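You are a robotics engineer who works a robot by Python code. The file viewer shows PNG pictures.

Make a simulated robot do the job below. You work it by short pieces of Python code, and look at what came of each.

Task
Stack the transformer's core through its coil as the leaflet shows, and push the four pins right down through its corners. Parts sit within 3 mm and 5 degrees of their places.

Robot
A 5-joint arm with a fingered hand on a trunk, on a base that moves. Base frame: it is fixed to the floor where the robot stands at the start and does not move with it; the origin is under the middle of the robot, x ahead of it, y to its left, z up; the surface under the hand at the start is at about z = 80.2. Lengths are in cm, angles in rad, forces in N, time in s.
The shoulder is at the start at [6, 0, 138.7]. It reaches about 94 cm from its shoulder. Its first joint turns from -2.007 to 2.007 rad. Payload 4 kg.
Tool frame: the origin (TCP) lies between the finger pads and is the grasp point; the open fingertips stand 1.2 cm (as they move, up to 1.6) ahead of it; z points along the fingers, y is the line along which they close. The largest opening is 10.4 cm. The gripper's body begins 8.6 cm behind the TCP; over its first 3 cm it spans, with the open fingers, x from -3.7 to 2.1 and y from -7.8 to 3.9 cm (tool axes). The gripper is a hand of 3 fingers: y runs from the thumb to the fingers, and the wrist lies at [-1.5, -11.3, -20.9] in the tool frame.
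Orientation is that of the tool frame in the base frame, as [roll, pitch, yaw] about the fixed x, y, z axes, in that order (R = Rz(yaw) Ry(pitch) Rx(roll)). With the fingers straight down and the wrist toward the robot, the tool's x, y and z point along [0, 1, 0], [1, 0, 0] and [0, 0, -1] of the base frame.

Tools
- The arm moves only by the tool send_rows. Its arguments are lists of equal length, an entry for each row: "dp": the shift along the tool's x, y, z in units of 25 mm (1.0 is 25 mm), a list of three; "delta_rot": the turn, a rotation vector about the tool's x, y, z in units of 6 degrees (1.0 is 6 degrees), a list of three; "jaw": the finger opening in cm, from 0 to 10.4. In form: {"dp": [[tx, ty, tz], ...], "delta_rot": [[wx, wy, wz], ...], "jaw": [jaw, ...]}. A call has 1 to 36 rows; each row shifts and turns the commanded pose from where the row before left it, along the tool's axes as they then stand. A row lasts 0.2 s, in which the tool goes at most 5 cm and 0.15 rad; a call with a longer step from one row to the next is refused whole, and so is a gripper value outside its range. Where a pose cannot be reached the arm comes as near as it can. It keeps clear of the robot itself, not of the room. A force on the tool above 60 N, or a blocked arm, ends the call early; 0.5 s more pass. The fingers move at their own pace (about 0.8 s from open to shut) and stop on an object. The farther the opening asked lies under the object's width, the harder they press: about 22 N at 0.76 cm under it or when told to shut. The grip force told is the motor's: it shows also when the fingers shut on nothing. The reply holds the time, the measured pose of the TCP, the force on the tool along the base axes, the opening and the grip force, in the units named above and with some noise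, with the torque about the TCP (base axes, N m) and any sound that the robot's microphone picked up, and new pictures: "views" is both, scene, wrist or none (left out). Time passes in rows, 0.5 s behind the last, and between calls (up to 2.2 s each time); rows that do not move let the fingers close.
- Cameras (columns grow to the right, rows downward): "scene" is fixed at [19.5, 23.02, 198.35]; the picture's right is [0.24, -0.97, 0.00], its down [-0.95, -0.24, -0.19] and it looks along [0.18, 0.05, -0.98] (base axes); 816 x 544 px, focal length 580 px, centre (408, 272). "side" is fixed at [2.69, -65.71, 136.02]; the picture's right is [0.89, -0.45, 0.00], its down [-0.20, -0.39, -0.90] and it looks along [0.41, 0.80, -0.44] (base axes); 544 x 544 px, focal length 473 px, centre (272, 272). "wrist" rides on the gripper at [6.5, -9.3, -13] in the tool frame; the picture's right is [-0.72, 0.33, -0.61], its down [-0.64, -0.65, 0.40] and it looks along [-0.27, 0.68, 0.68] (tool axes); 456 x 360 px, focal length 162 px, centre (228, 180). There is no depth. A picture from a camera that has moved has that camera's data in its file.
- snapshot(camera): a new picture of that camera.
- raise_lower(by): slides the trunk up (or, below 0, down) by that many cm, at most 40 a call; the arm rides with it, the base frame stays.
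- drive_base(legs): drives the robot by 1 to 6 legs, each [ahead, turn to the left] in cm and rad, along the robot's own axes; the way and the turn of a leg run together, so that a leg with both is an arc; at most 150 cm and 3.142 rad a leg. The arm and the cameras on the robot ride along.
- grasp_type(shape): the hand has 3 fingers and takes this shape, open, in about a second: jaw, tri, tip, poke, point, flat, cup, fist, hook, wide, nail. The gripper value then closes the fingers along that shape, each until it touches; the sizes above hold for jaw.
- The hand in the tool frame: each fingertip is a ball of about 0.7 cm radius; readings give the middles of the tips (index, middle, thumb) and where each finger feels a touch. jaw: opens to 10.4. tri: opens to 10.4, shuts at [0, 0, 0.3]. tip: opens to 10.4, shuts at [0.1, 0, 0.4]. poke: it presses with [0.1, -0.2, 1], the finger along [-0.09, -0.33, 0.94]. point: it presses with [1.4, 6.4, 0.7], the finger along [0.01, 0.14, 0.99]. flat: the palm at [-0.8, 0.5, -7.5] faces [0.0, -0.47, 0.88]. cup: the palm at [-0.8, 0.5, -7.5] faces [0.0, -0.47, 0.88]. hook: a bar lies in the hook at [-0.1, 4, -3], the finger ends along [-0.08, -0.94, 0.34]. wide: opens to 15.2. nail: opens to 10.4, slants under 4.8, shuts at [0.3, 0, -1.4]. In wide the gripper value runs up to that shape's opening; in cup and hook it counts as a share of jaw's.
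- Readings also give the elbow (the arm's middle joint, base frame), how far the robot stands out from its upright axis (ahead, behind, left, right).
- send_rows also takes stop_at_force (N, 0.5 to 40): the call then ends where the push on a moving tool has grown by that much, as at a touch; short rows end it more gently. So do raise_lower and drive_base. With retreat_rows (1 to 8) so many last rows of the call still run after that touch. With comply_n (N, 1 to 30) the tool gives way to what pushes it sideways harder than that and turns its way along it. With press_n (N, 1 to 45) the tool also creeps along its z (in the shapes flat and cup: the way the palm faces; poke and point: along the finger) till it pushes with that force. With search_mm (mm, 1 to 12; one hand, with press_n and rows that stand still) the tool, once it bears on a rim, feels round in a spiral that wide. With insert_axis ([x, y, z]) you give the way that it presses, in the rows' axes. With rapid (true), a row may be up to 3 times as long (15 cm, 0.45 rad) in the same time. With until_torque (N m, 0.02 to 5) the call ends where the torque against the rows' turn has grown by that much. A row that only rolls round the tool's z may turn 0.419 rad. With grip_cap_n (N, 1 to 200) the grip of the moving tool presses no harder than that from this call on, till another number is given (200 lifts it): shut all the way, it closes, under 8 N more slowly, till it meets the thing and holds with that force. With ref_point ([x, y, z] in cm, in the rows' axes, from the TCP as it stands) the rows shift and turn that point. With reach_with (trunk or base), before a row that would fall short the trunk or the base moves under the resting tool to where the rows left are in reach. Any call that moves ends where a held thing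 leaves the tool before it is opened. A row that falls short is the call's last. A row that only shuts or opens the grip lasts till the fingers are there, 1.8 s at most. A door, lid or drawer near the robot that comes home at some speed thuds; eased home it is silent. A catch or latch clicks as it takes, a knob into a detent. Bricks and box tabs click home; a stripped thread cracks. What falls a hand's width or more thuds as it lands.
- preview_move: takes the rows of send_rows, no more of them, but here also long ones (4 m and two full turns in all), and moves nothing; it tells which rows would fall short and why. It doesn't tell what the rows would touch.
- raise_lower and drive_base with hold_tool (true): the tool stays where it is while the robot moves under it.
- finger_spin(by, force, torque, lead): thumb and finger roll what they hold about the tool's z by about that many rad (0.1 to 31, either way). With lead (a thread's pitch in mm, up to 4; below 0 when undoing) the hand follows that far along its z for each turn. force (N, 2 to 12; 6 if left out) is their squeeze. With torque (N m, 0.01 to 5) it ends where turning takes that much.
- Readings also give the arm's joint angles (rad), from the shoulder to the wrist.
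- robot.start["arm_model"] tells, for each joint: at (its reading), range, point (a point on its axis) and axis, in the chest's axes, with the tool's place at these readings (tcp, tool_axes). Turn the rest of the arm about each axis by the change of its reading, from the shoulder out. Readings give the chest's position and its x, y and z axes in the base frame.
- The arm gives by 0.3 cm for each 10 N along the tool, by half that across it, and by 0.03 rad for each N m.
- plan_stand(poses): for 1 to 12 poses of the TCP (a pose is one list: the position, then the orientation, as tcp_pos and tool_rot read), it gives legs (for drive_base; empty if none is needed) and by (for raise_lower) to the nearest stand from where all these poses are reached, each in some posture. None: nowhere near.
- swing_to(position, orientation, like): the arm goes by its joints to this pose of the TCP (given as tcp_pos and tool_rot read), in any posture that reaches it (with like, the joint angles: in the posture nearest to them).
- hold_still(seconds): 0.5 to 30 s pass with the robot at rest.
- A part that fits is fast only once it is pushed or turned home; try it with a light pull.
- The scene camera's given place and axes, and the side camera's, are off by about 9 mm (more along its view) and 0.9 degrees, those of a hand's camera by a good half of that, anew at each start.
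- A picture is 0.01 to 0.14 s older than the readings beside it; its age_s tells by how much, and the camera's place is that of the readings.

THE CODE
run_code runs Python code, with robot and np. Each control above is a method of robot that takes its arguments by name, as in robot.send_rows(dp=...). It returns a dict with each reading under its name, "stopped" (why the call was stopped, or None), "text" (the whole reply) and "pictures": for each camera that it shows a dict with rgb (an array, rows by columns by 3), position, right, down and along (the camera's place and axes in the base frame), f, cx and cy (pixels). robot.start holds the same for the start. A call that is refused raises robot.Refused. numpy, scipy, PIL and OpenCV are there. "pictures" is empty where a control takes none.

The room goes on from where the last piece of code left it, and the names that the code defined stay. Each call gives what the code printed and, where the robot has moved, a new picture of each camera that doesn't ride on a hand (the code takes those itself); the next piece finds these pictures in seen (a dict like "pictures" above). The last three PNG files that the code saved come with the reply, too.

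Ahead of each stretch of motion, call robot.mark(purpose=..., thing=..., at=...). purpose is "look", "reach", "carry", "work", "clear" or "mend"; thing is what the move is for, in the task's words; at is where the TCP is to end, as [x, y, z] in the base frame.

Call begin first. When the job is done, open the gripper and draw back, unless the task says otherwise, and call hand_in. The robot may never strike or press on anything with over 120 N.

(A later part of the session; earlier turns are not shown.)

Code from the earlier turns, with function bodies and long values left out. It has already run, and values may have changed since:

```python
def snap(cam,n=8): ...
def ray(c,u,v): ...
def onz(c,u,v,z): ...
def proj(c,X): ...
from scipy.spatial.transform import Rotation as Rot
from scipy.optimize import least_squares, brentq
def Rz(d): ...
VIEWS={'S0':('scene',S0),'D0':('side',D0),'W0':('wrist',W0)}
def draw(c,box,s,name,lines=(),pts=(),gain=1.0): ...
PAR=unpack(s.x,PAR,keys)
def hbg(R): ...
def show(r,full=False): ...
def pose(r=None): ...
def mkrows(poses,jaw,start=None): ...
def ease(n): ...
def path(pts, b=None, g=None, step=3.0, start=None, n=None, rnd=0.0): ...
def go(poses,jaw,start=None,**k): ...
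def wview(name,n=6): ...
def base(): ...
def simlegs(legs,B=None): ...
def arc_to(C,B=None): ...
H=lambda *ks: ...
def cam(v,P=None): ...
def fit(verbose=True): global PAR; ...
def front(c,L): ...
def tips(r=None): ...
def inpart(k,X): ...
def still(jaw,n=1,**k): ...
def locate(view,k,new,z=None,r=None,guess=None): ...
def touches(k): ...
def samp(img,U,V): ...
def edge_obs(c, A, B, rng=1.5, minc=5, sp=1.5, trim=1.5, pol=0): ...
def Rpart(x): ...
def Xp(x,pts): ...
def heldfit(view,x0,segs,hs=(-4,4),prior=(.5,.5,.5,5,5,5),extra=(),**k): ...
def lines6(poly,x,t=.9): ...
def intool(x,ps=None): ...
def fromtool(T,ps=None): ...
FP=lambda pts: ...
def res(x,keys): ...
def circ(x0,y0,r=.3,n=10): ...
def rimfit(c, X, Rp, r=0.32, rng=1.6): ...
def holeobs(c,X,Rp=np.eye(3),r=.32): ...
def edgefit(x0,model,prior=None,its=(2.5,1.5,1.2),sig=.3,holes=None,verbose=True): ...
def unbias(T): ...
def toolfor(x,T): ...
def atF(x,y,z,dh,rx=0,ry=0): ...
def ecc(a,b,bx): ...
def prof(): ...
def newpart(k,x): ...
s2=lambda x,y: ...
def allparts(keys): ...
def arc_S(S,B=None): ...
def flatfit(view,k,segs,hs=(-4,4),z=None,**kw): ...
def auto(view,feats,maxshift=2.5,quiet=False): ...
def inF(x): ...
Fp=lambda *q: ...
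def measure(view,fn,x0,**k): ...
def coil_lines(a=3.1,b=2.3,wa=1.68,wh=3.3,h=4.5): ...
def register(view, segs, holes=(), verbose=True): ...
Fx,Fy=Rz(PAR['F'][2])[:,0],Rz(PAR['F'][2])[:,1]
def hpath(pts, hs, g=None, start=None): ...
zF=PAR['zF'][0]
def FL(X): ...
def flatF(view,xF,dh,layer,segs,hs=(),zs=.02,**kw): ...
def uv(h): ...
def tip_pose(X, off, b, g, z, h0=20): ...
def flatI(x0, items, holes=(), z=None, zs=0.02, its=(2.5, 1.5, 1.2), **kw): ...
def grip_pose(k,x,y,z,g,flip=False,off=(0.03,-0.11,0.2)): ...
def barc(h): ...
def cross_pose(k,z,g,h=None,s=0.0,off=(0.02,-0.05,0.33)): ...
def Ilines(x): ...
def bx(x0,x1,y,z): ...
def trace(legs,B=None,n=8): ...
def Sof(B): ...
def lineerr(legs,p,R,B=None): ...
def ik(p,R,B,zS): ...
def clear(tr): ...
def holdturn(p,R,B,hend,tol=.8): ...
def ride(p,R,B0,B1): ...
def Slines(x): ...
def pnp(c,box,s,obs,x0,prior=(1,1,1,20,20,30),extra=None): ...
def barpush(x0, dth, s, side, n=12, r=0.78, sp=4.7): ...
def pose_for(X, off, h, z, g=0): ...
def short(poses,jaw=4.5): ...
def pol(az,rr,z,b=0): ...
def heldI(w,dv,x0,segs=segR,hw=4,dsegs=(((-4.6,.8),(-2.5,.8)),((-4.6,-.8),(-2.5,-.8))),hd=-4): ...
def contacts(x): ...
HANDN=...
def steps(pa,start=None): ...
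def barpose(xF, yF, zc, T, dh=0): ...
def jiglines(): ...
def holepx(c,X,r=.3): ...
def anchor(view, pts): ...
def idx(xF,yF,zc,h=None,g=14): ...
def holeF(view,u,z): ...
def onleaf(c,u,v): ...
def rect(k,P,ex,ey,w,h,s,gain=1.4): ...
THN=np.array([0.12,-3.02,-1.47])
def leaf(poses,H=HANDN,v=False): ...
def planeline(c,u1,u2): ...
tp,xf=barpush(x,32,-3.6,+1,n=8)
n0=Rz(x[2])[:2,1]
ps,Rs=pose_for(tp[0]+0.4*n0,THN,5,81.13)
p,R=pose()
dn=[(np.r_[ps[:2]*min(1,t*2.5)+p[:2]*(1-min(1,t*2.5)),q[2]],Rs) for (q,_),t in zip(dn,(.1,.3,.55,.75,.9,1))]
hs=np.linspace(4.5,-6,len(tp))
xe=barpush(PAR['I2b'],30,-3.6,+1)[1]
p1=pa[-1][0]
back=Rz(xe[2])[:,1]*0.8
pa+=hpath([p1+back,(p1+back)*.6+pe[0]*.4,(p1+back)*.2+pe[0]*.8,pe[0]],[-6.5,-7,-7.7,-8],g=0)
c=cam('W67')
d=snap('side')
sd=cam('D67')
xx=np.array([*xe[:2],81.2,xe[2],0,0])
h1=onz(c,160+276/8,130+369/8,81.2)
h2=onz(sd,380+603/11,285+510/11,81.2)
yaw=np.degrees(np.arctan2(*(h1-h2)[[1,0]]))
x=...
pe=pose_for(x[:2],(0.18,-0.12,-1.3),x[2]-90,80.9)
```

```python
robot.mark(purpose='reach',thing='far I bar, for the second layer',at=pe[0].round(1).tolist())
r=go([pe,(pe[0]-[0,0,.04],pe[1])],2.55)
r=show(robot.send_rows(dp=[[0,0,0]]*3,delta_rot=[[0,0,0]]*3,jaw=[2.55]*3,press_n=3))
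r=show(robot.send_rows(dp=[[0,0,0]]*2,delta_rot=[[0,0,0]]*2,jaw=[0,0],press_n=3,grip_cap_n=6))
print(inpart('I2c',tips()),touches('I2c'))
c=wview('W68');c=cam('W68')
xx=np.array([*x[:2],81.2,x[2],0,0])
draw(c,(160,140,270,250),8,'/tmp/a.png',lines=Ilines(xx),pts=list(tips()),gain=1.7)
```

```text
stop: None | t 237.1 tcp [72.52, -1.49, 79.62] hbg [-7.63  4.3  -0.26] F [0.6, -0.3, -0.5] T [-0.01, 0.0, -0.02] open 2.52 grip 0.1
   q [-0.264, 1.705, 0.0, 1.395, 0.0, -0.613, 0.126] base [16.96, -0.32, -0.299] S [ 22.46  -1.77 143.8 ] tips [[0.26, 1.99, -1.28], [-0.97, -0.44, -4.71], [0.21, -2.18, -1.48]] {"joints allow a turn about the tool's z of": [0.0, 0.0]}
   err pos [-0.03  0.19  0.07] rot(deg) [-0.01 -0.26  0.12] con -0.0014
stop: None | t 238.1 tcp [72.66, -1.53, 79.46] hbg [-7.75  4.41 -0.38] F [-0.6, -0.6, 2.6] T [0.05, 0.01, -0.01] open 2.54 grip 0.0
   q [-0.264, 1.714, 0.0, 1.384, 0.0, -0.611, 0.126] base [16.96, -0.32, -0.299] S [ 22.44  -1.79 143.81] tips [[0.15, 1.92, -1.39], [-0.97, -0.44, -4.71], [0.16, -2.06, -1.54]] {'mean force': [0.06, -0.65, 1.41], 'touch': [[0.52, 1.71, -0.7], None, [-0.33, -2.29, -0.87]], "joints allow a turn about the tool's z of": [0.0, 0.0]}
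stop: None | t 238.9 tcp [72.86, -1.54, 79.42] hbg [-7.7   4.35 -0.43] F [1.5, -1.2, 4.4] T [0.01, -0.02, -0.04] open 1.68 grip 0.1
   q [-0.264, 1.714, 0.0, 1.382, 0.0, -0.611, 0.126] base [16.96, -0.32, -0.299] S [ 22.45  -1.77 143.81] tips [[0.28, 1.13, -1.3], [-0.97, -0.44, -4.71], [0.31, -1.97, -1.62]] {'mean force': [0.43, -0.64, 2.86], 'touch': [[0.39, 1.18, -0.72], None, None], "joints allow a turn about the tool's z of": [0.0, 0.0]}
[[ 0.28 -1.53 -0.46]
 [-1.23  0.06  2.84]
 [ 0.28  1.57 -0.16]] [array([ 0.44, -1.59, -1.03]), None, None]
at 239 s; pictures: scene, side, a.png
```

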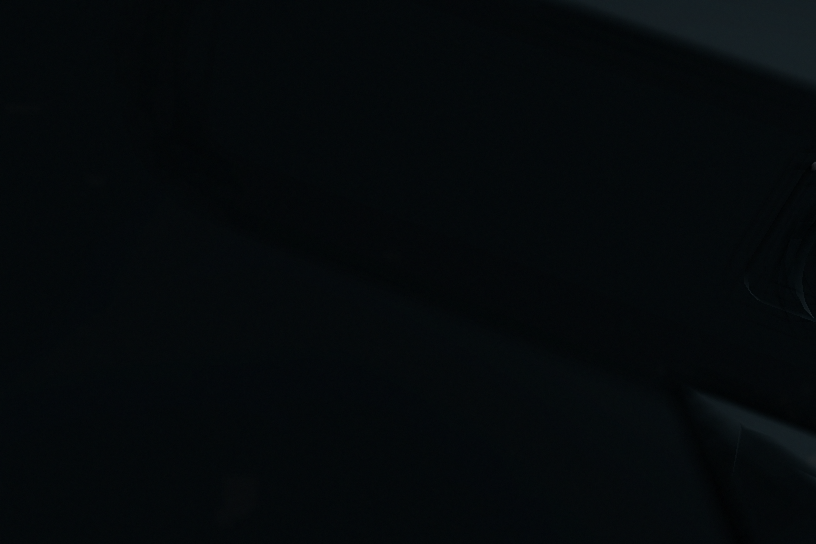

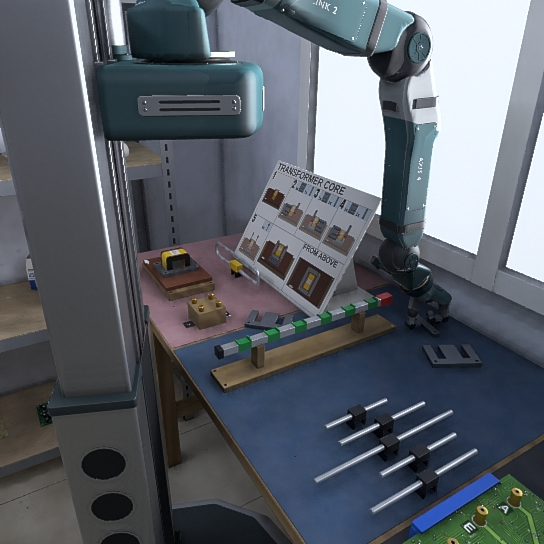

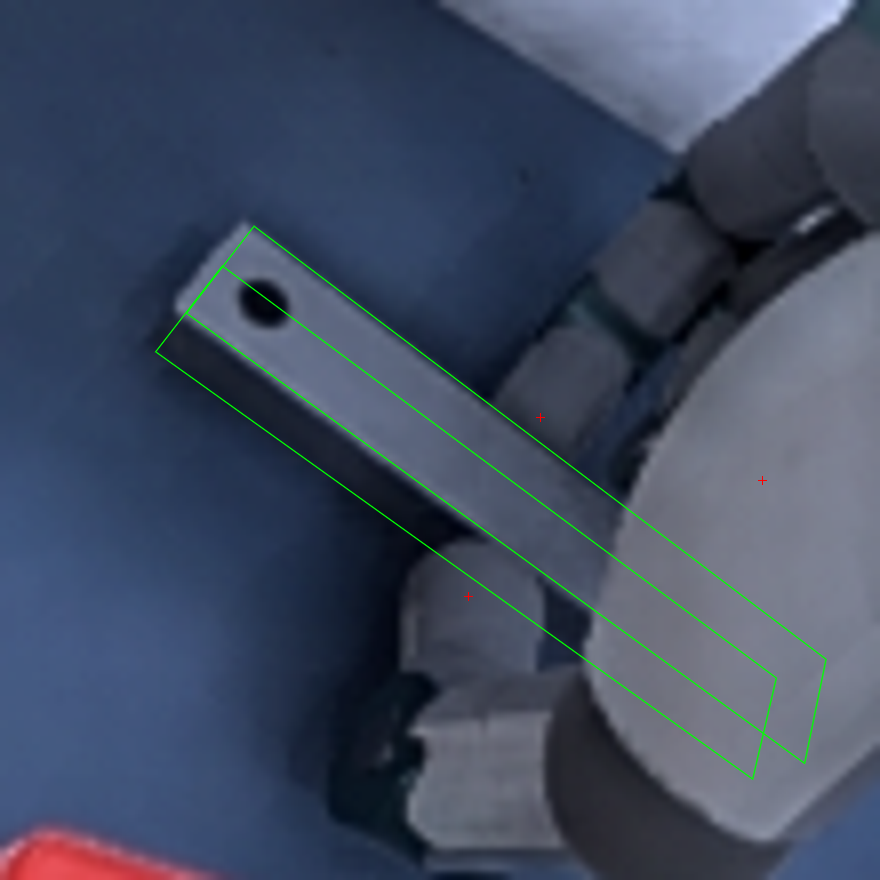

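```python
r=still(0,3)
print(inpart('I2c',tips()),touches('I2c'))
c=wview('W69');c=cam('W69')
draw(c,(160,140,270,250),8,'/tmp/a.png',lines=Ilines(xx),pts=list(tips()),gain=1.7)
```

```text
stop: None | t 240.3 tcp [72.53, -1.62, 79.66] hbg [-7.64  4.47 -0.38] F [-1.0, -1.0, 5.8] T [0.0, -0.02, 0.03] open 1.03 grip 5.9
   q [-0.265, 1.712, 0.0, 1.386, 0.0, -0.611, 0.126] base [16.96, -0.31, -0.299] S [ 22.55  -1.8  144.04] tips [[0.37, 0.98, -1.27], [-0.9, -0.34, -5.4], [0.2, -1.63, -1.54]] {'mean force': [0.34, -0.8, 4.35], 'touch': [[0.13, 0.51, -0.92], None, [0.08, -1.17, -1.19]], "joints allow a turn about the tool's z of": [0.0, 0.0]}
[[ 0.25 -1.07 -0.24]
 [-1.34  0.28  3.77]
 [ 0.05  1.54 -0.  ]] [array([ 0.04, -0.6 , -0.61]), None, array([-0.04,  1.08, -0.36])]
at 240 s; pictures: scene, side, a.png
```

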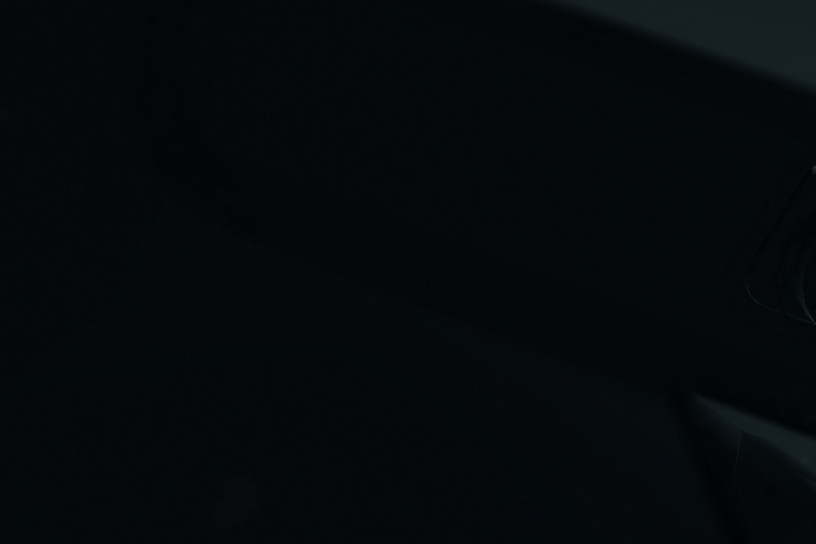

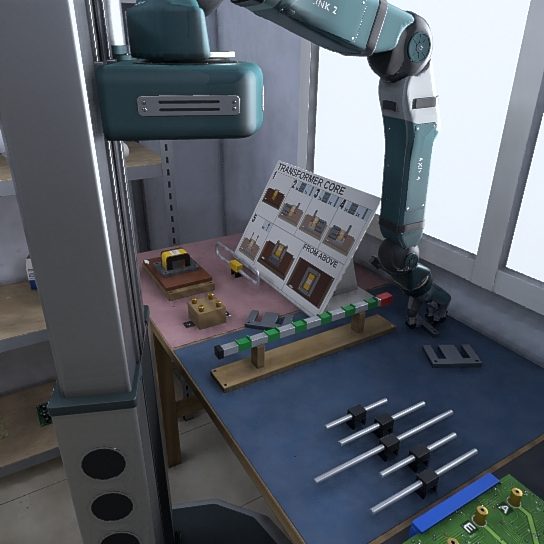

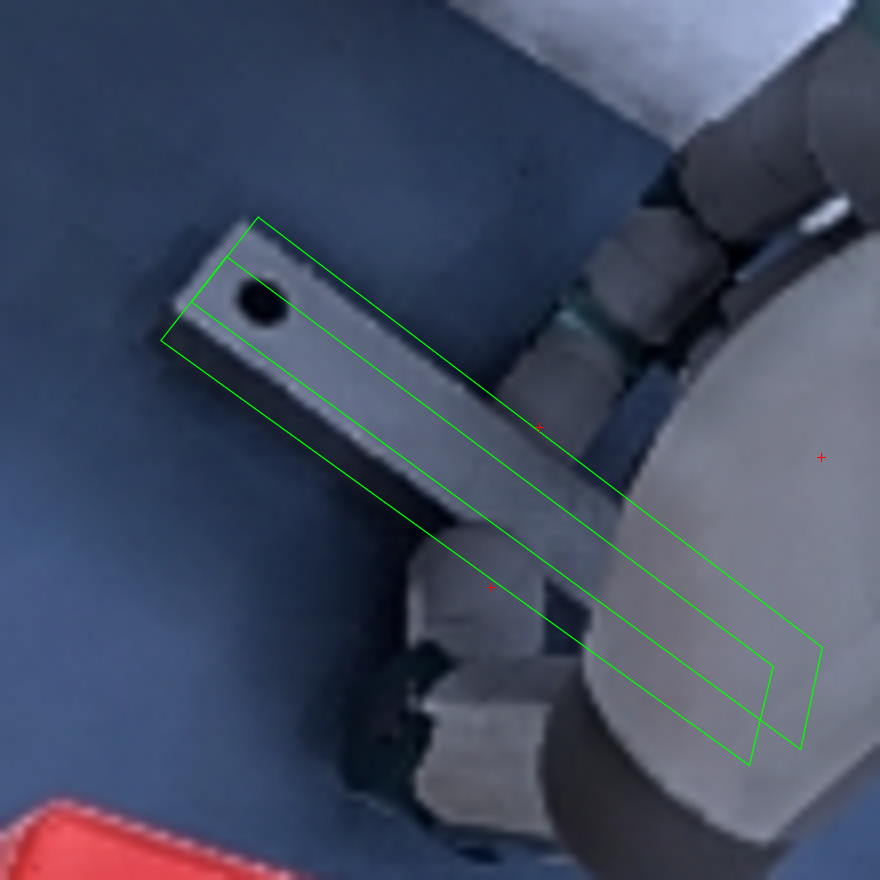

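```python
p,R=pose();PP=np.array([0.15,-0.3,-1.1]);X=p+R@PP;h0=hbg(R)[0]
pa=[pose_for(X+[-.8*t,0,0],PP,h0+19*t,X[2]+dz) for t,dz in ((0.03,.15),(.15,.22),(.35,.22),(.55,.22),(.75,.22),(.92,.22),(1,.2),(1,.2))]
pa+=[pose_for(X+[-.8-.3*dz,0,0],PP,h0+19,X[2]+dz) for dz in (.6,1.2,1.7)]
print(steps(pa),short(pa,0),hbg(pa[-1][1]))
robot.mark(purpose='carry',thing='I bar for the second layer',at=[26.2,47.7,83.7])
r=go(pa,0)
c=wview('W70');c=cam('W70');d=snap('side');VIEWS['D70']=('side',d);sd=cam('D70')
p,R=pose();Xc=p+R@np.array([0.2,-0.25,-1.6]);x0=np.r_[Xc,hbg(R)[0]+90,0,0]
draw(c,(160,140,270,250),8,'/tmp/a.png',lines=Ilines(x0),pts=list(tips()),gain=1.7)
draw(sd,(380,285,460,355),11,'/tmp/b.png',pts=list(tips()),lines=Ilines(x0)[:1],gain=1.8)
```

```text
(11, np.float64(0.63), np.float64(0.081)) None [11.36 -9.19 -0.  ]
stop: None | t 242.8 tcp [71.35, -1.62, 81.11] hbg [11.5  -9.22  0.15] F [0.2, 0.3, -1.9] T [-0.01, 0.0, -0.03] open 0.99 grip 5.3
   q [-0.288, 1.651, 0.0, 1.485, 0.0, -0.654, -0.264] base [16.96, -0.31, -0.299] S [ 22.55  -1.75 143.8 ] tips [[0.25, 1.06, -1.33], [-0.86, -0.32, -5.87], [0.39, -1.76, -1.52]] {'touch': [[0.19, 0.49, -1.14], None, [0.12, -1.17, -1.15]], "joints allow a turn about the tool's z of": [0.0, 0.0]}
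   err pos [ 0.07  0.15 -0.29] rot(deg) [-0.06  0.14  0.14] con -0.0011
at 243 s; pictures: scene, side, a.png, b.png
```

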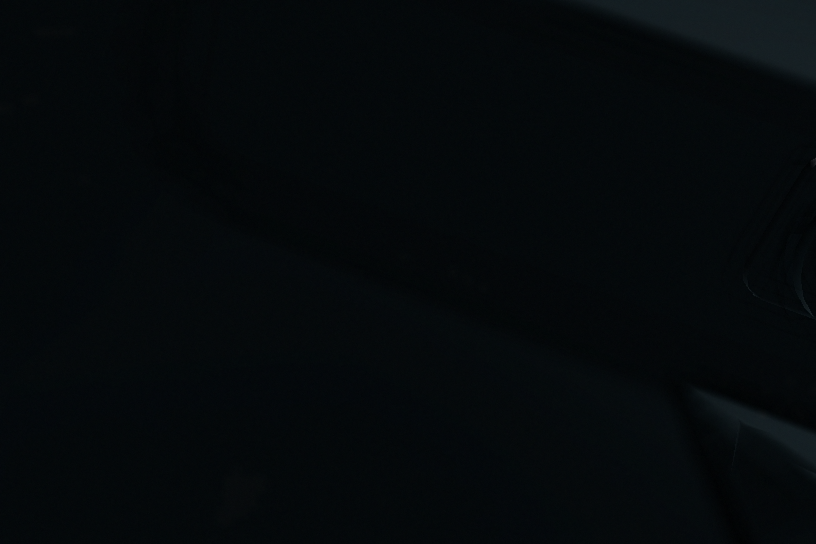

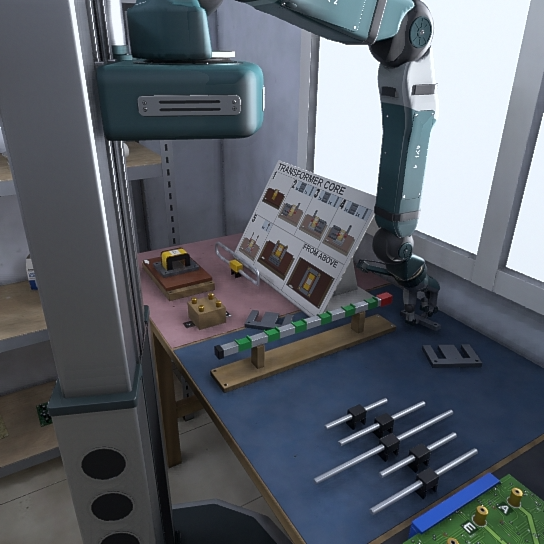

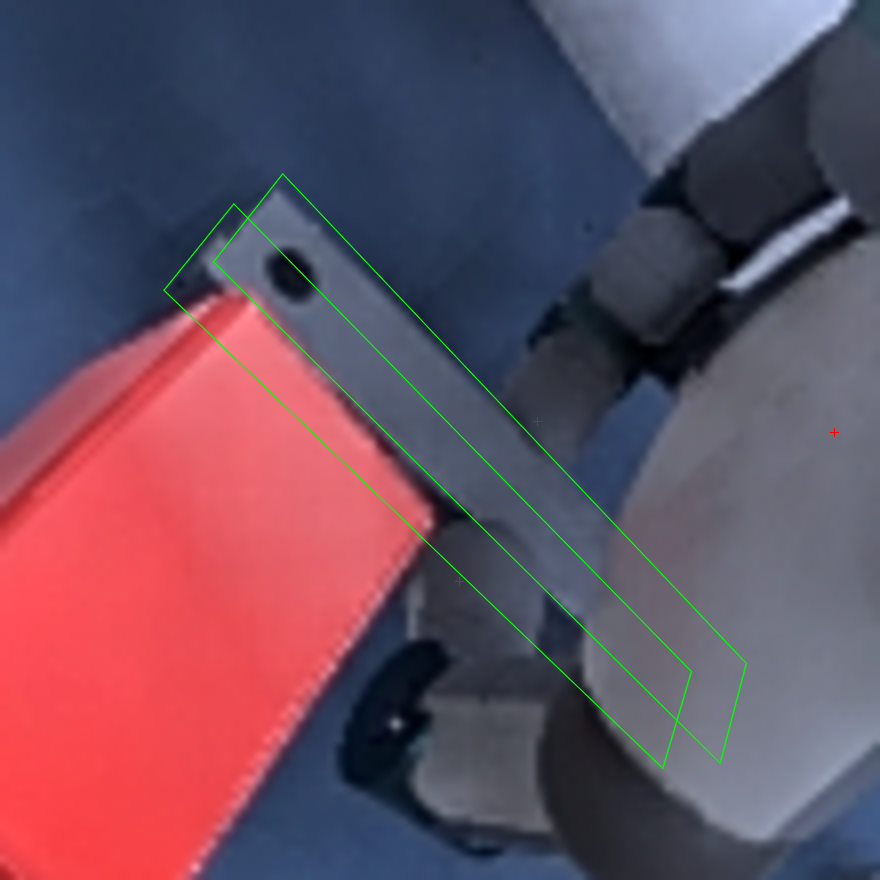

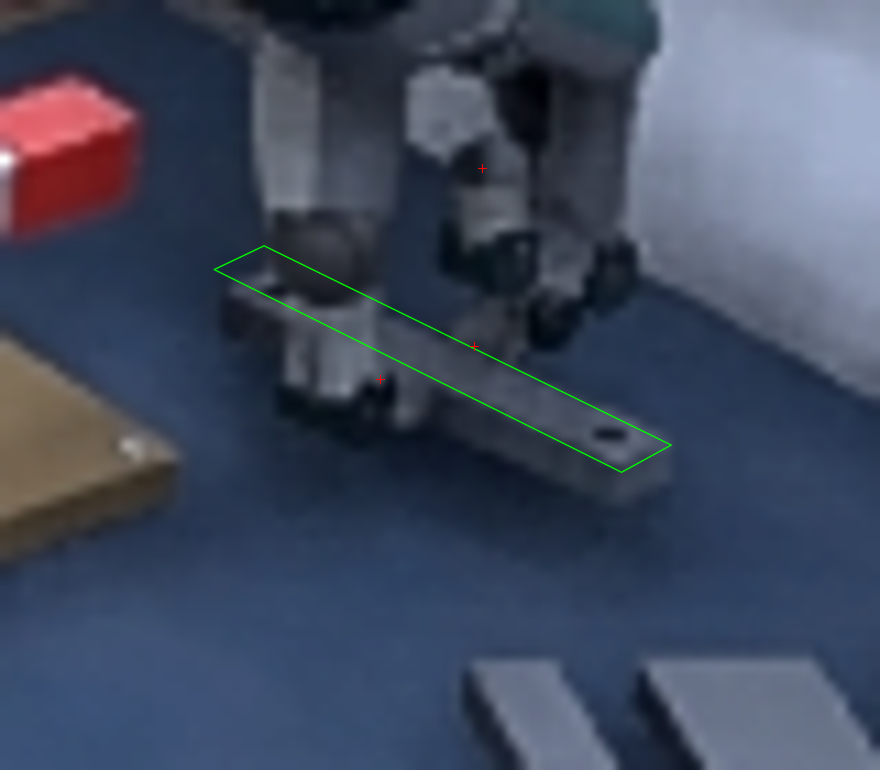

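```python
def pnp2(items,x0,prior=(.3,.3,.2,5,3,5)):
    f=lambda x:np.r_[np.concatenate([(proj(c,Xp(x,P))[0]-u)/s for c,P,u,s in items]),(x-x0)/np.array(prior)]
    o=least_squares(f,np.array(x0,float));print('pnp',o.x.round(2),f(o.x)[:2*len(items)].round(1));return o.x
x1=pnp2([(c,(4,0,0),np.array([160+290/8,140+275/8]),.3),(sd,(-4,0,0),np.array([380+610/11,285+435/11]),.3),(sd,(4,0,0),np.array([380+272/11,285+290/11]),.5)],x0)
x1=heldI('W70','D70',x1,segs=[((1.5,-.8),(4.6,-.8)),((4.8,-.8),(4.8,.4))],dsegs=(((-4.6,-.8),(-2,-.8)),))
TI=intool(x1);print(TI[0],Rot.from_matrix(TI[1]).as_euler('xyz',degrees=True),contacts(x1))
pg,Rg=barpose(-4.2,3.2,2,TI);print(pg,hbg(Rg),inF(fromtool(TI,(pg,Rg))))
ph=pg-Fx*.45+Fy*.4
pa=path([(70,-1.8,86.5),(67.5,-2.2,89.6),(56,-1,89.8),(48.5,8,89.8),(44,21,89),(35,34,88.8),ph+[0.3,-1.5,5.2],ph+[0,0,3.9]],b=hbg(Rg)[1],g=0,step=2.6,rnd=4)
print(steps(pa),short(pa,0),leaf(pa,HANDN,True));print([q.round(1).tolist() for q,_ in pa])
```

```text
pnp [ 71.    -1.28  82.6  100.16   0.     3.57] [-0.1  0.1  0.1  0.   0.3 -0.6]
fit [71.001, -1.311, 82.612, 99.328, 0.328, 4.055] +- [0.07 0.03 0.08 1.48 2.03 1.58]
 seg res [-0.06, 0.03, 0.12] [array([ 0.02, -0.01]), array([-0.01,  0.05])]
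[ 0.13 -0.28 -1.54] [-179.47    5.17    2.19] [array([ 0.06, -0.77, -0.4 ]), None, array([-0.08,  0.88, -0.39])]
[26.19 47.81 83.7 ] [96.35 -8.61 -0.  ] [-4.2   3.2   2.   -0.03  0.2   3.43]
(31, np.float64(3.42), np.float64(0.119)) None (np.float64(4.2), (12, [0.0, 5.0, -1.5]))
[[71.1, -1.7, 82.1], [70.8, -1.7, 83.5], [70.3, -1.8, 85.0], [69.6, -1.9, 86.7], [68.3, -2.0, 88.4], [66.5, -2.0, 89.4], [64.0, -1.8, 89.7], [61.3, -1.6, 89.7], [58.4, -1.2, 89.8], [55.7, -0.3, 89.8], [53.6, 1.9, 89.8], [51.5, 4.4, 89.8], [49.4, 7.0, 89.8], [47.9, 9.9, 89.7], [46.7, 13.1, 89.5], [45.6, 16.4, 89.3], [44.5, 19.6, 89.1], [42.9, 22.5, 89.0], [41.0, 25.3, 88.9], [39.2, 27.9, 88.9], [37.4, 30.5, 88.9], [35.7, 33.0, 88.8], [34.0, 35.4, 88.8], [32.4, 37.6, 88.8], [30.9, 39.7, 88.8], [29.6, 41.7, 88.9], [28.3, 43.4, 88.9], [27.2, 45.0, 88.8], [26.4, 46.3, 88.6], [26.0, 47.4, 88.1], [25.7, 48.2, 87.6]]
at 243 s; pictures: scene, side
```

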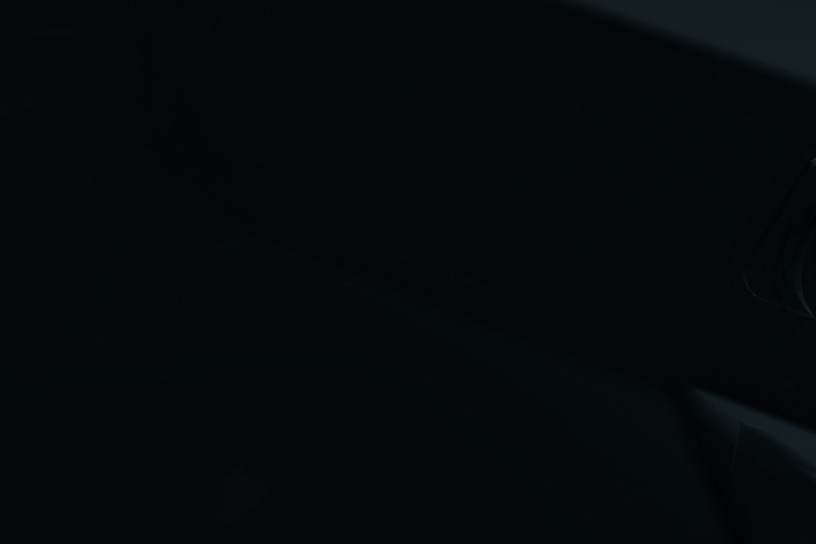

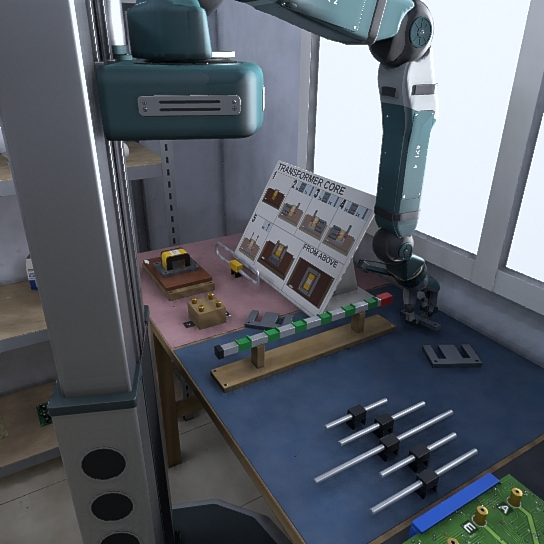

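```python
r=go(pa,0)
c=wview('W71');c=cam('W71');d=snap('side');VIEWS['D71']=('side',d);sd=cam('D71')
x0=fromtool(TI);print(inF(x0))
def stack(n=1):
    return [np.array([Fp(*q,n) for q in [(-4.8,-4),(4.8,-4),(4.8,4),(-4.8,4),(-4.8,-4)]])]
draw(c,(130,120,330,330),5,'/tmp/a.png',lines=Ilines(x0)[:1]+jiglines()[:1]+stack(1),gain=1.5)
draw(sd,(125,215,225,300),10,'/tmp/b.png',lines=Ilines(x0)[:1],gain=1.6)
```

```text
stop: None | t 249.5 tcp [25.72, 48.22, 87.77] hbg [96.8  -8.65 -0.03] F [-0.6, 0.4, -1.4] T [-0.02, -0.02, 0.02] open 1.0 grip 6.0
   q [-1.792, 1.456, 0.0, 1.663, 0.0, -0.639, -0.244] base [16.96, -0.32, -0.299] S [ 22.53  -1.74 143.8 ] tips [[0.25, 1.06, -1.33], [-0.86, -0.32, -5.87], [0.2, -1.69, -1.54]] {'touch': [[0.18, 0.54, -1.12], None, [0.13, -1.22, -1.22]], "joints allow a turn about the tool's z of": [0.0, 0.0]}
   err pos [0.01 0.04 0.17] rot(deg) [ 0.04 -0.04 -0.13] con -0.0021
[-4.63  3.64  6.07  0.41  0.17  3.48]
at 249 s; pictures: scene, side, a.png, b.png
```

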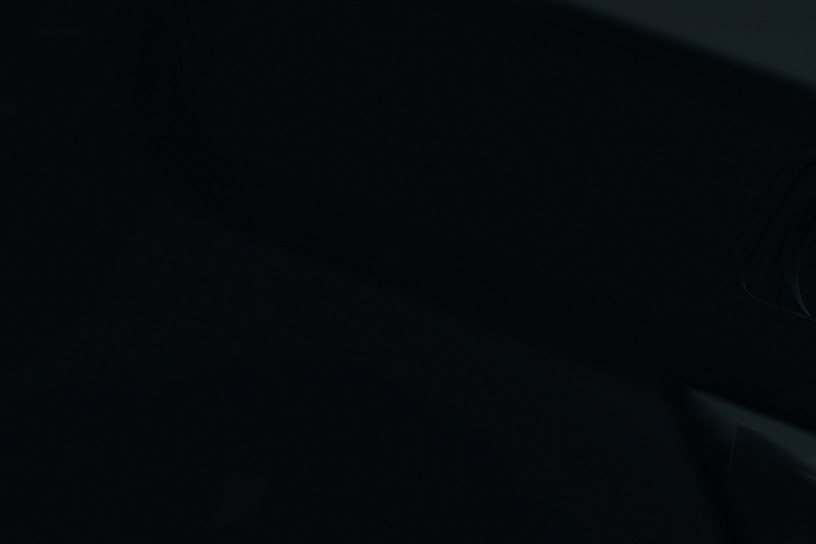

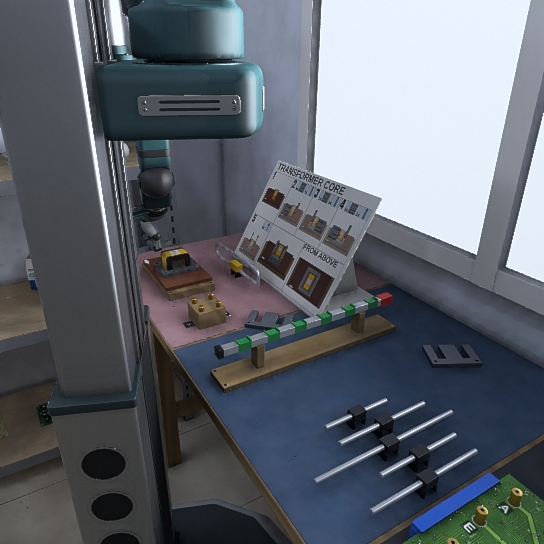

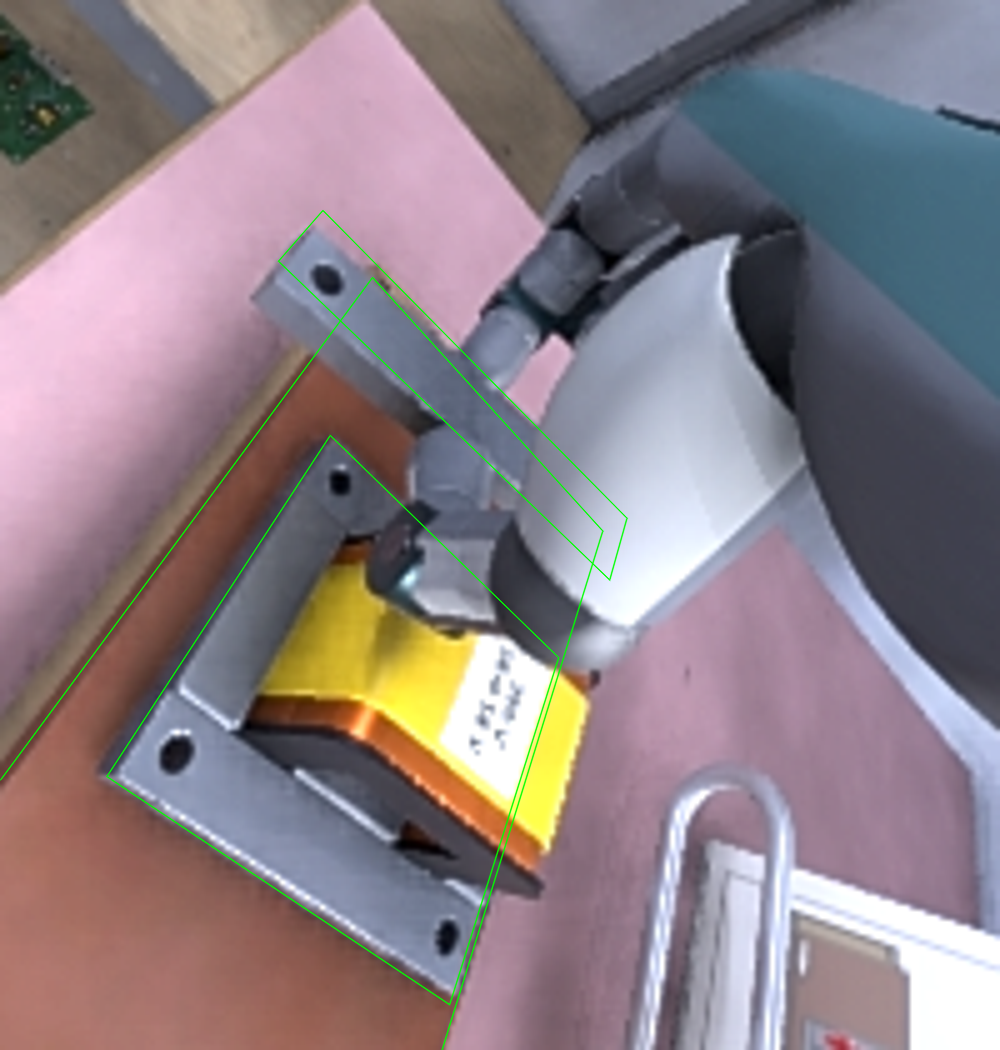

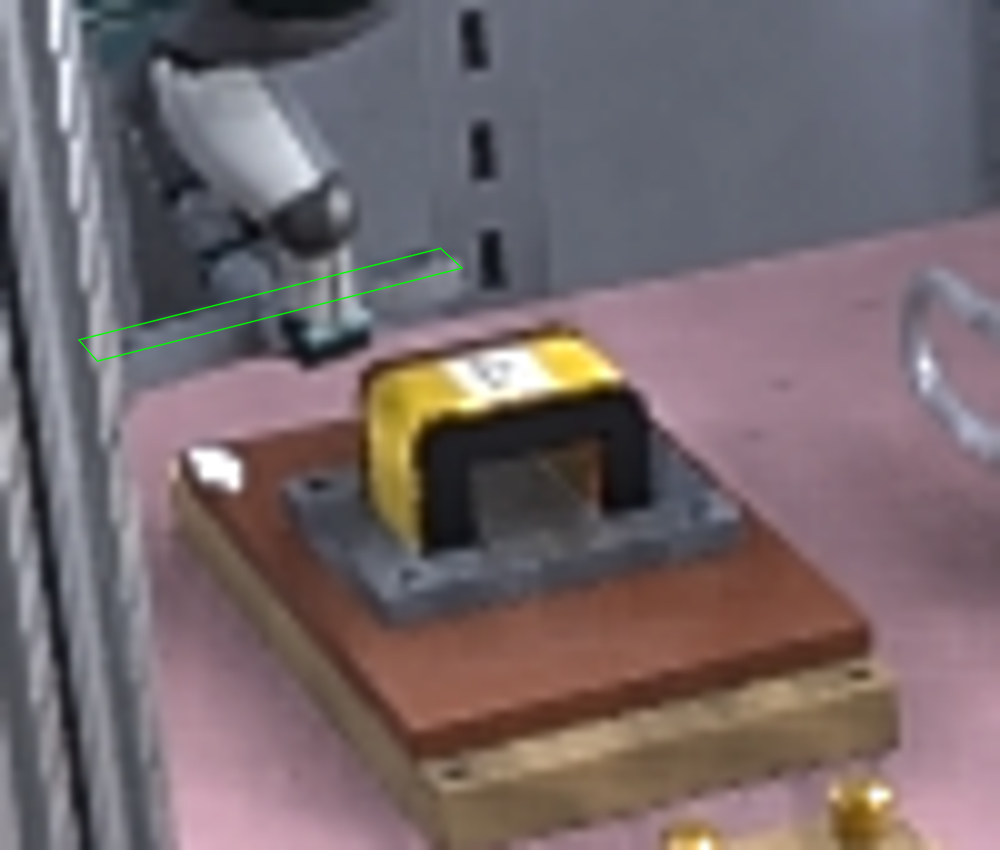

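```python
H3=[holeF('W71',(130+u/5,120+v/5),1) for u,v in ((340,482),(176,753),(447,936))];print(np.round(H3,2).tolist())
off=np.mean([H3[0][:2]-[-4.01,3.18],H3[1][:2]-[-3.98,-3.27],H3[2][:2]-[4.02,-3.2]],0);print('offset of this stand',off)
x1=pnp2([(c,(4,0,0),holeobs(c,onz(c,130+326/5,120+280/5,Xp(x0,(4,0,0))[0,2])),.2)],x0,prior=(.1,.1,.1,3,2,3))
x1=heldI('W71',None,x1);print(inF(x1))
# side view: thumb joint and coil side
print([FL(onz(sd,125+u/10,215+v/10,zF+z))[0].round(2) for u,v,z in ((318,485,1),(412,576,1),(699,503,1),(430,265,6.3))])
def onyF(c,u,v,y):
    d=ray(c,u,v);p=np.array(c['position']);t=((Fp(0,y)-p)@Fy)/(d@Fy);return FL(p+d*t)[0]
print('IP',onyF(sd,125+290/10,215+350/10,-.4),onyF(sd,125+371/10,215+330/10,-.4),'coil side',onyF(sd,125+362/10,215+430/10,2.3),onyF(sd,125+368/10,215+430/10,2.0),onyF(sd,125+420/10,215+500/10,-2.3))
print(FL(tips()))
```

```text
[[-3.9, 3.26, 0.99], [-3.86, -3.14, 0.99], [4.12, -3.03, 0.99]]
offset of this stand [0.11 0.13]
pnp [  25.5    47.86   89.27 -172.3     0.17    4.51] [-0.1 -0.2]
fit [25.258, 46.706, 90.693, -174.936, 7.303, 8.537] +- [0.04 0.22 0.27 1.37 1.7  1.91]
 seg res [0.04, 0.06, -0.05] [array([-0.06, -0.01])]
[-4.86  2.46  7.49  0.87  7.3   8.54]
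[array([-4.07,  3.28,  0.99]), array([-3.79, -3.19,  0.99]), array([ 4.09, -2.66,  0.99]), array([-0.43,  3.67,  6.29])]
IP [-5.46 -0.4   6.44] [-3.37 -0.4   6.55] coil side [-3.06  2.3   2.71] [-2.99  2.    2.81] [-3.13 -2.3   2.57]
[[-4.79  4.98  5.85]
 [-4.31  3.61 10.5 ]
 [-4.64  2.23  6.06]]
at 249 s; pictures: none, as the robot has not moved
```

```python
x1=pnp2([(c,(4,0,0),holeobs(c,onz(c,130+326/5,120+280/5,Xp(x0,(4,0,0))[0,2])),.2)],x0,prior=(.08,.08,.08,3,2,3))
print(inF(x1));TI=intool(x1)
pg,Rg=barpose(-4.38+off[0],3.35+off[1],2,TI,dh=1.0);print(pg,hbg(Rg),inF(fromtool(TI,(pg,Rg))))
p,R=pose();h=hbg(Rg)[0]
pts=[pg+[0,0,dz]-Fx*dx for dz,dx in ((3.8,.15),(3.2,.08),(2.4,.05),(1.6,.03),(1.0,0),(.6,0),(.35,0),(.15,0),(0,0),(-.12,0))]
r=go(hpath(pts,[(h+hbg(R)[0])/2]+[h]*9,g=0),0,stop_at_force=2.5)
c=wview('W72');c=cam('W72');d=snap('side');VIEWS['D72']=('side',d);sd=cam('D72')
x0=fromtool(TI);print(inF(x0))
draw(c,(160,140,290,290),7,'/tmp/a.png',lines=Ilines(x0)[:1]+stack(1),gain=1.5)
draw(sd,(125,215,225,300),10,'/tmp/b.png',lines=Ilines(x0)[:1],gain=1.6)
```

```text
pnp [  25.49   47.87   89.27 -171.78    0.17    4.21] [-0.1 -0.2]
[-4.54  3.61  6.07  4.02  0.17  4.21]
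[25.96 48.09 83.69] [93.75 -6.56 -0.  ] [-4.27  3.48  2.    0.97  0.15  2.12]
stop: stopped in row 10: the force on the tool changed by as much as was asked; the commanded pose now lies on the row's line, as far along as the tool got | t 252.7 tcp [25.95, 48.09, 83.7] hbg [93.53 -6.47 -0.03] F [0.1, 0.4, 1.0] T [0.02, 0.01, 0.0] open 1.0 grip 6.6
   q [-1.784, 1.578, 0.0, 1.536, 0.0, -0.627, -0.185] base [16.96, -0.32, -0.299] S [ 22.54  -1.76 143.8 ] tips [[0.25, 1.06, -1.33], [-0.86, -0.32, -5.87], [0.2, -1.69, -1.54]] {'touch': [[0.14, 0.5, -1.05], None, [0.06, -1.06, -1.19]], "joints allow a turn about the tool's z of": [0.0, 0.0], 'stopped in row 10': "the force on the tool changed by as much as was asked; the commanded pose now lies on the row's line, as far along as the tool got"}
   err pos [-0.01 -0.    0.13] rot(deg) [ 0.03  0.09 -0.22] con -0.0016
[-4.28  3.47  2.01  0.75  0.12  2.04]
at 253 s; pictures: scene, side, a.png, b.png
```

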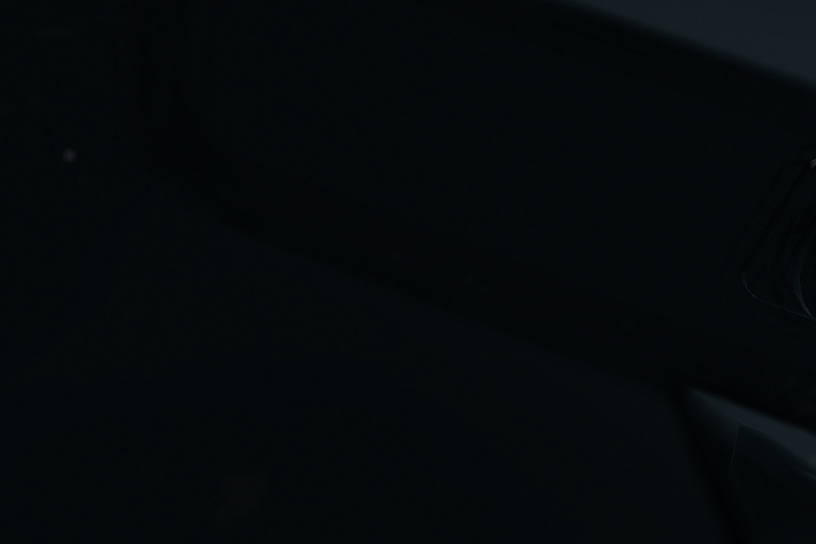

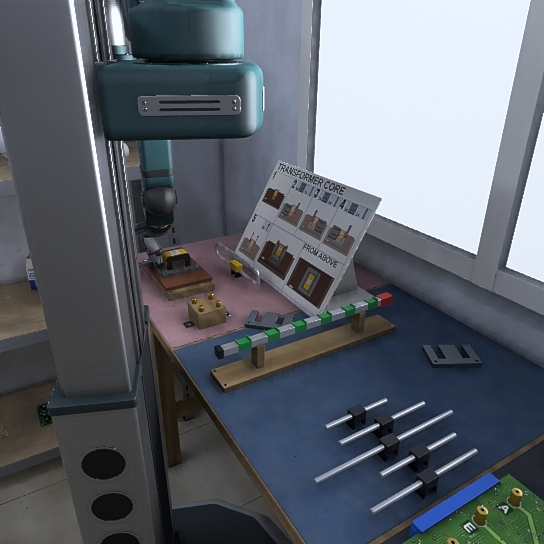

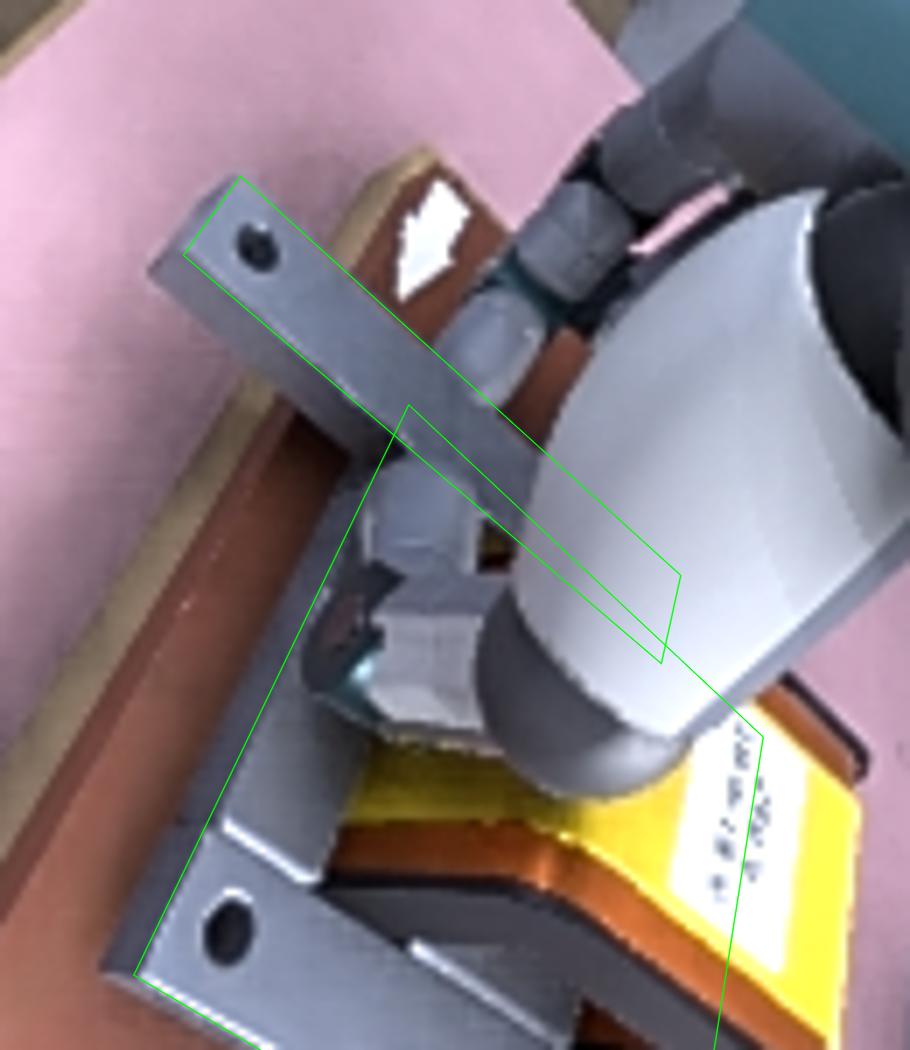

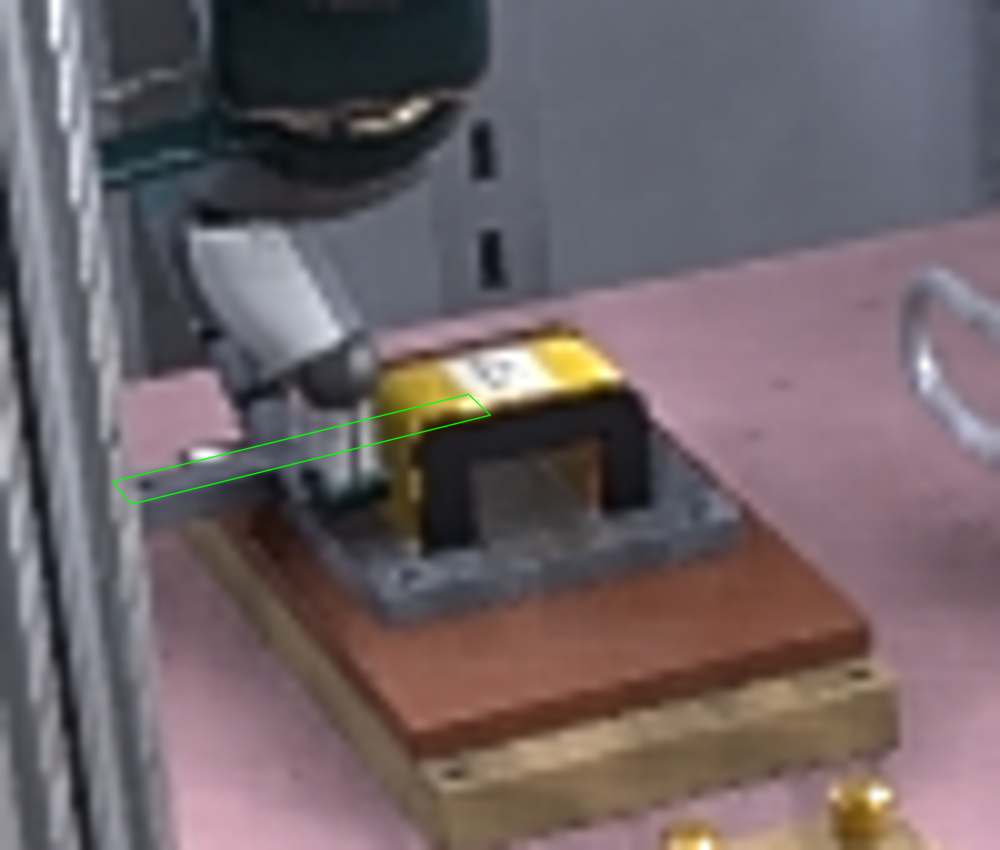

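```python
hr=holeF('W72',(160+229/7,140+932/7),1);off2=hr[:2]-[-3.98,-3.27];print('offset',off2)
for z in (2,1.9,1.8):
    hb=holeF('W72',(160+258/7,140+248/7),z);X=onz(sd,125+148/10,215+485/10,zF+z)
    print(z,hb[:2]-off2,FL(onz(sd,*holeobs(sd,X),zF+z))[0],onyF(sd,*holeobs(sd,X),hb[1]-off2[1]))
x=flatF('W72',[-4.28,3.47,1],180,2,[((1.3,.8),(4.6,.8)),((1.8,-.8),(4.6,-.8)),((4.8,-.8),(4.8,.8)),((1.8,.8,-1),(4.6,.8,-1))],hs=(4,));print(x[:2]-off2)
print('IP',onyF(sd,125+310/10,215+505/10,-.5),onyF(sd,125+389/10,215+490/10,-.5))
```

```text
offset [0.05 0.07]
2 [-8.42  3.31] [-8.44  3.23  1.99] [-8.42  3.32  1.95]
1.9 [-8.39  3.4 ] [-8.39  3.45  1.89] [-8.4   3.4   1.91]
1.8 [-8.36  3.48] [-8.34  3.68  1.79] [-8.39  3.48  1.88]
fit [-4.369, 3.437, 0.734, -0.008] +- [0.01 0.04 0.63 0.02]
 seg res [0.05, 0.19, 0.05, -0.31] [array([0.06, 0.  ])]
[-4.42  3.37]
IP [-5.4  -0.5   2.23] [-3.35 -0.5   2.18]
at 253 s; pictures: none, as the robot has not moved
```

```python
p,R=pose();h=hbg(R)[0]
q=p+Fx*.2-Fy*.06
r=go(hpath([(p+q)/2+[0,0,.03],q+[0,0,.04],q+[0,0,.02]],h,g=0),0)
robot.mark(purpose='clear',thing='I bar for the second layer',at=(q-Fx*6).round(1).tolist())
r=still(2.6,2)
c=wview('W73');c=cam('W73');d=snap('side');VIEWS['D73']=('side',d);sd=cam('D73')
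hr=holeF('W73',proj(c,Fp(-3.93,-3.2,1))[0],1);off2=hr[:2]-[-3.98,-3.27];print('offset',off2)
x=flatF('W73',[-4.17,3.38,0.7],180,2,[((-.5,.8),(4.6,.8)),((1.8,-.8),(4.6,-.8)),((4.8,-.8),(4.8,.8))],hs=(4,));print(x[:2]-off2,FL(tips()))
draw(c,(160,140,290,290),7,'/tmp/a.png',lines=Ilines(atF(x[0],x[1],2,180+x[2]))[:1]+stack(1),gain=1.5)
```

```text
stop: None | t 253.4 tcp [26.03, 47.89, 83.78] hbg [93.53 -6.47 -0.03] F [-0.2, -0.3, -0.6] T [-0.01, 0.02, 0.01] open 1.0 grip 5.9
   q [-1.78, 1.576, 0.0, 1.541, 0.0, -0.628, -0.188] base [16.96, -0.32, -0.299] S [ 22.55  -1.73 143.8 ] tips [[0.25, 1.06, -1.33], [-0.86, -0.32, -5.87], [0.2, -1.69, -1.54]] {'touch': [[0.14, 0.54, -1.01], None, [0.09, -1.09, -1.27]], "joints allow a turn about the tool's z of": [0.0, 0.0]}
   err pos [-0.12 -0.15  0.06] rot(deg) [0.03 0.08 0.  ] con -0.0002
stop: None | t 254.8 tcp [26.06, 47.86, 83.74] hbg [93.53 -6.47 -0.03] F [0.0, -0.4, -0.2] T [0.02, 0.02, 0.0] open 2.81 grip 0.0
   q [-1.78, 1.576, 0.0, 1.539, 0.0, -0.63, -0.188] base [16.96, -0.32, -0.299] S [ 22.54  -1.75 143.8 ] tips [[0.22, 2.05, -1.35], [-0.94, -0.27, -4.81], [0.19, -2.05, -1.46]] {'mean force': [-0.02, 0.13, -0.17], "joints allow a turn about the tool's z of": [0.0, 0.0]}
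offset [0.01 0.17]
fit [-4.284, 3.282, -2.045, 0.001] +- [0.01 0.03 0.53 0.02]
 seg res [0.12, -0.1, -1.01] [array([-0.06, -0.  ])]
[-4.29  3.12] [[-4.33  5.61  1.86]
 [-3.59  3.28  5.42]
 [-4.36  1.51  1.97]]
at 255 s; pictures: scene, side, a.png
```

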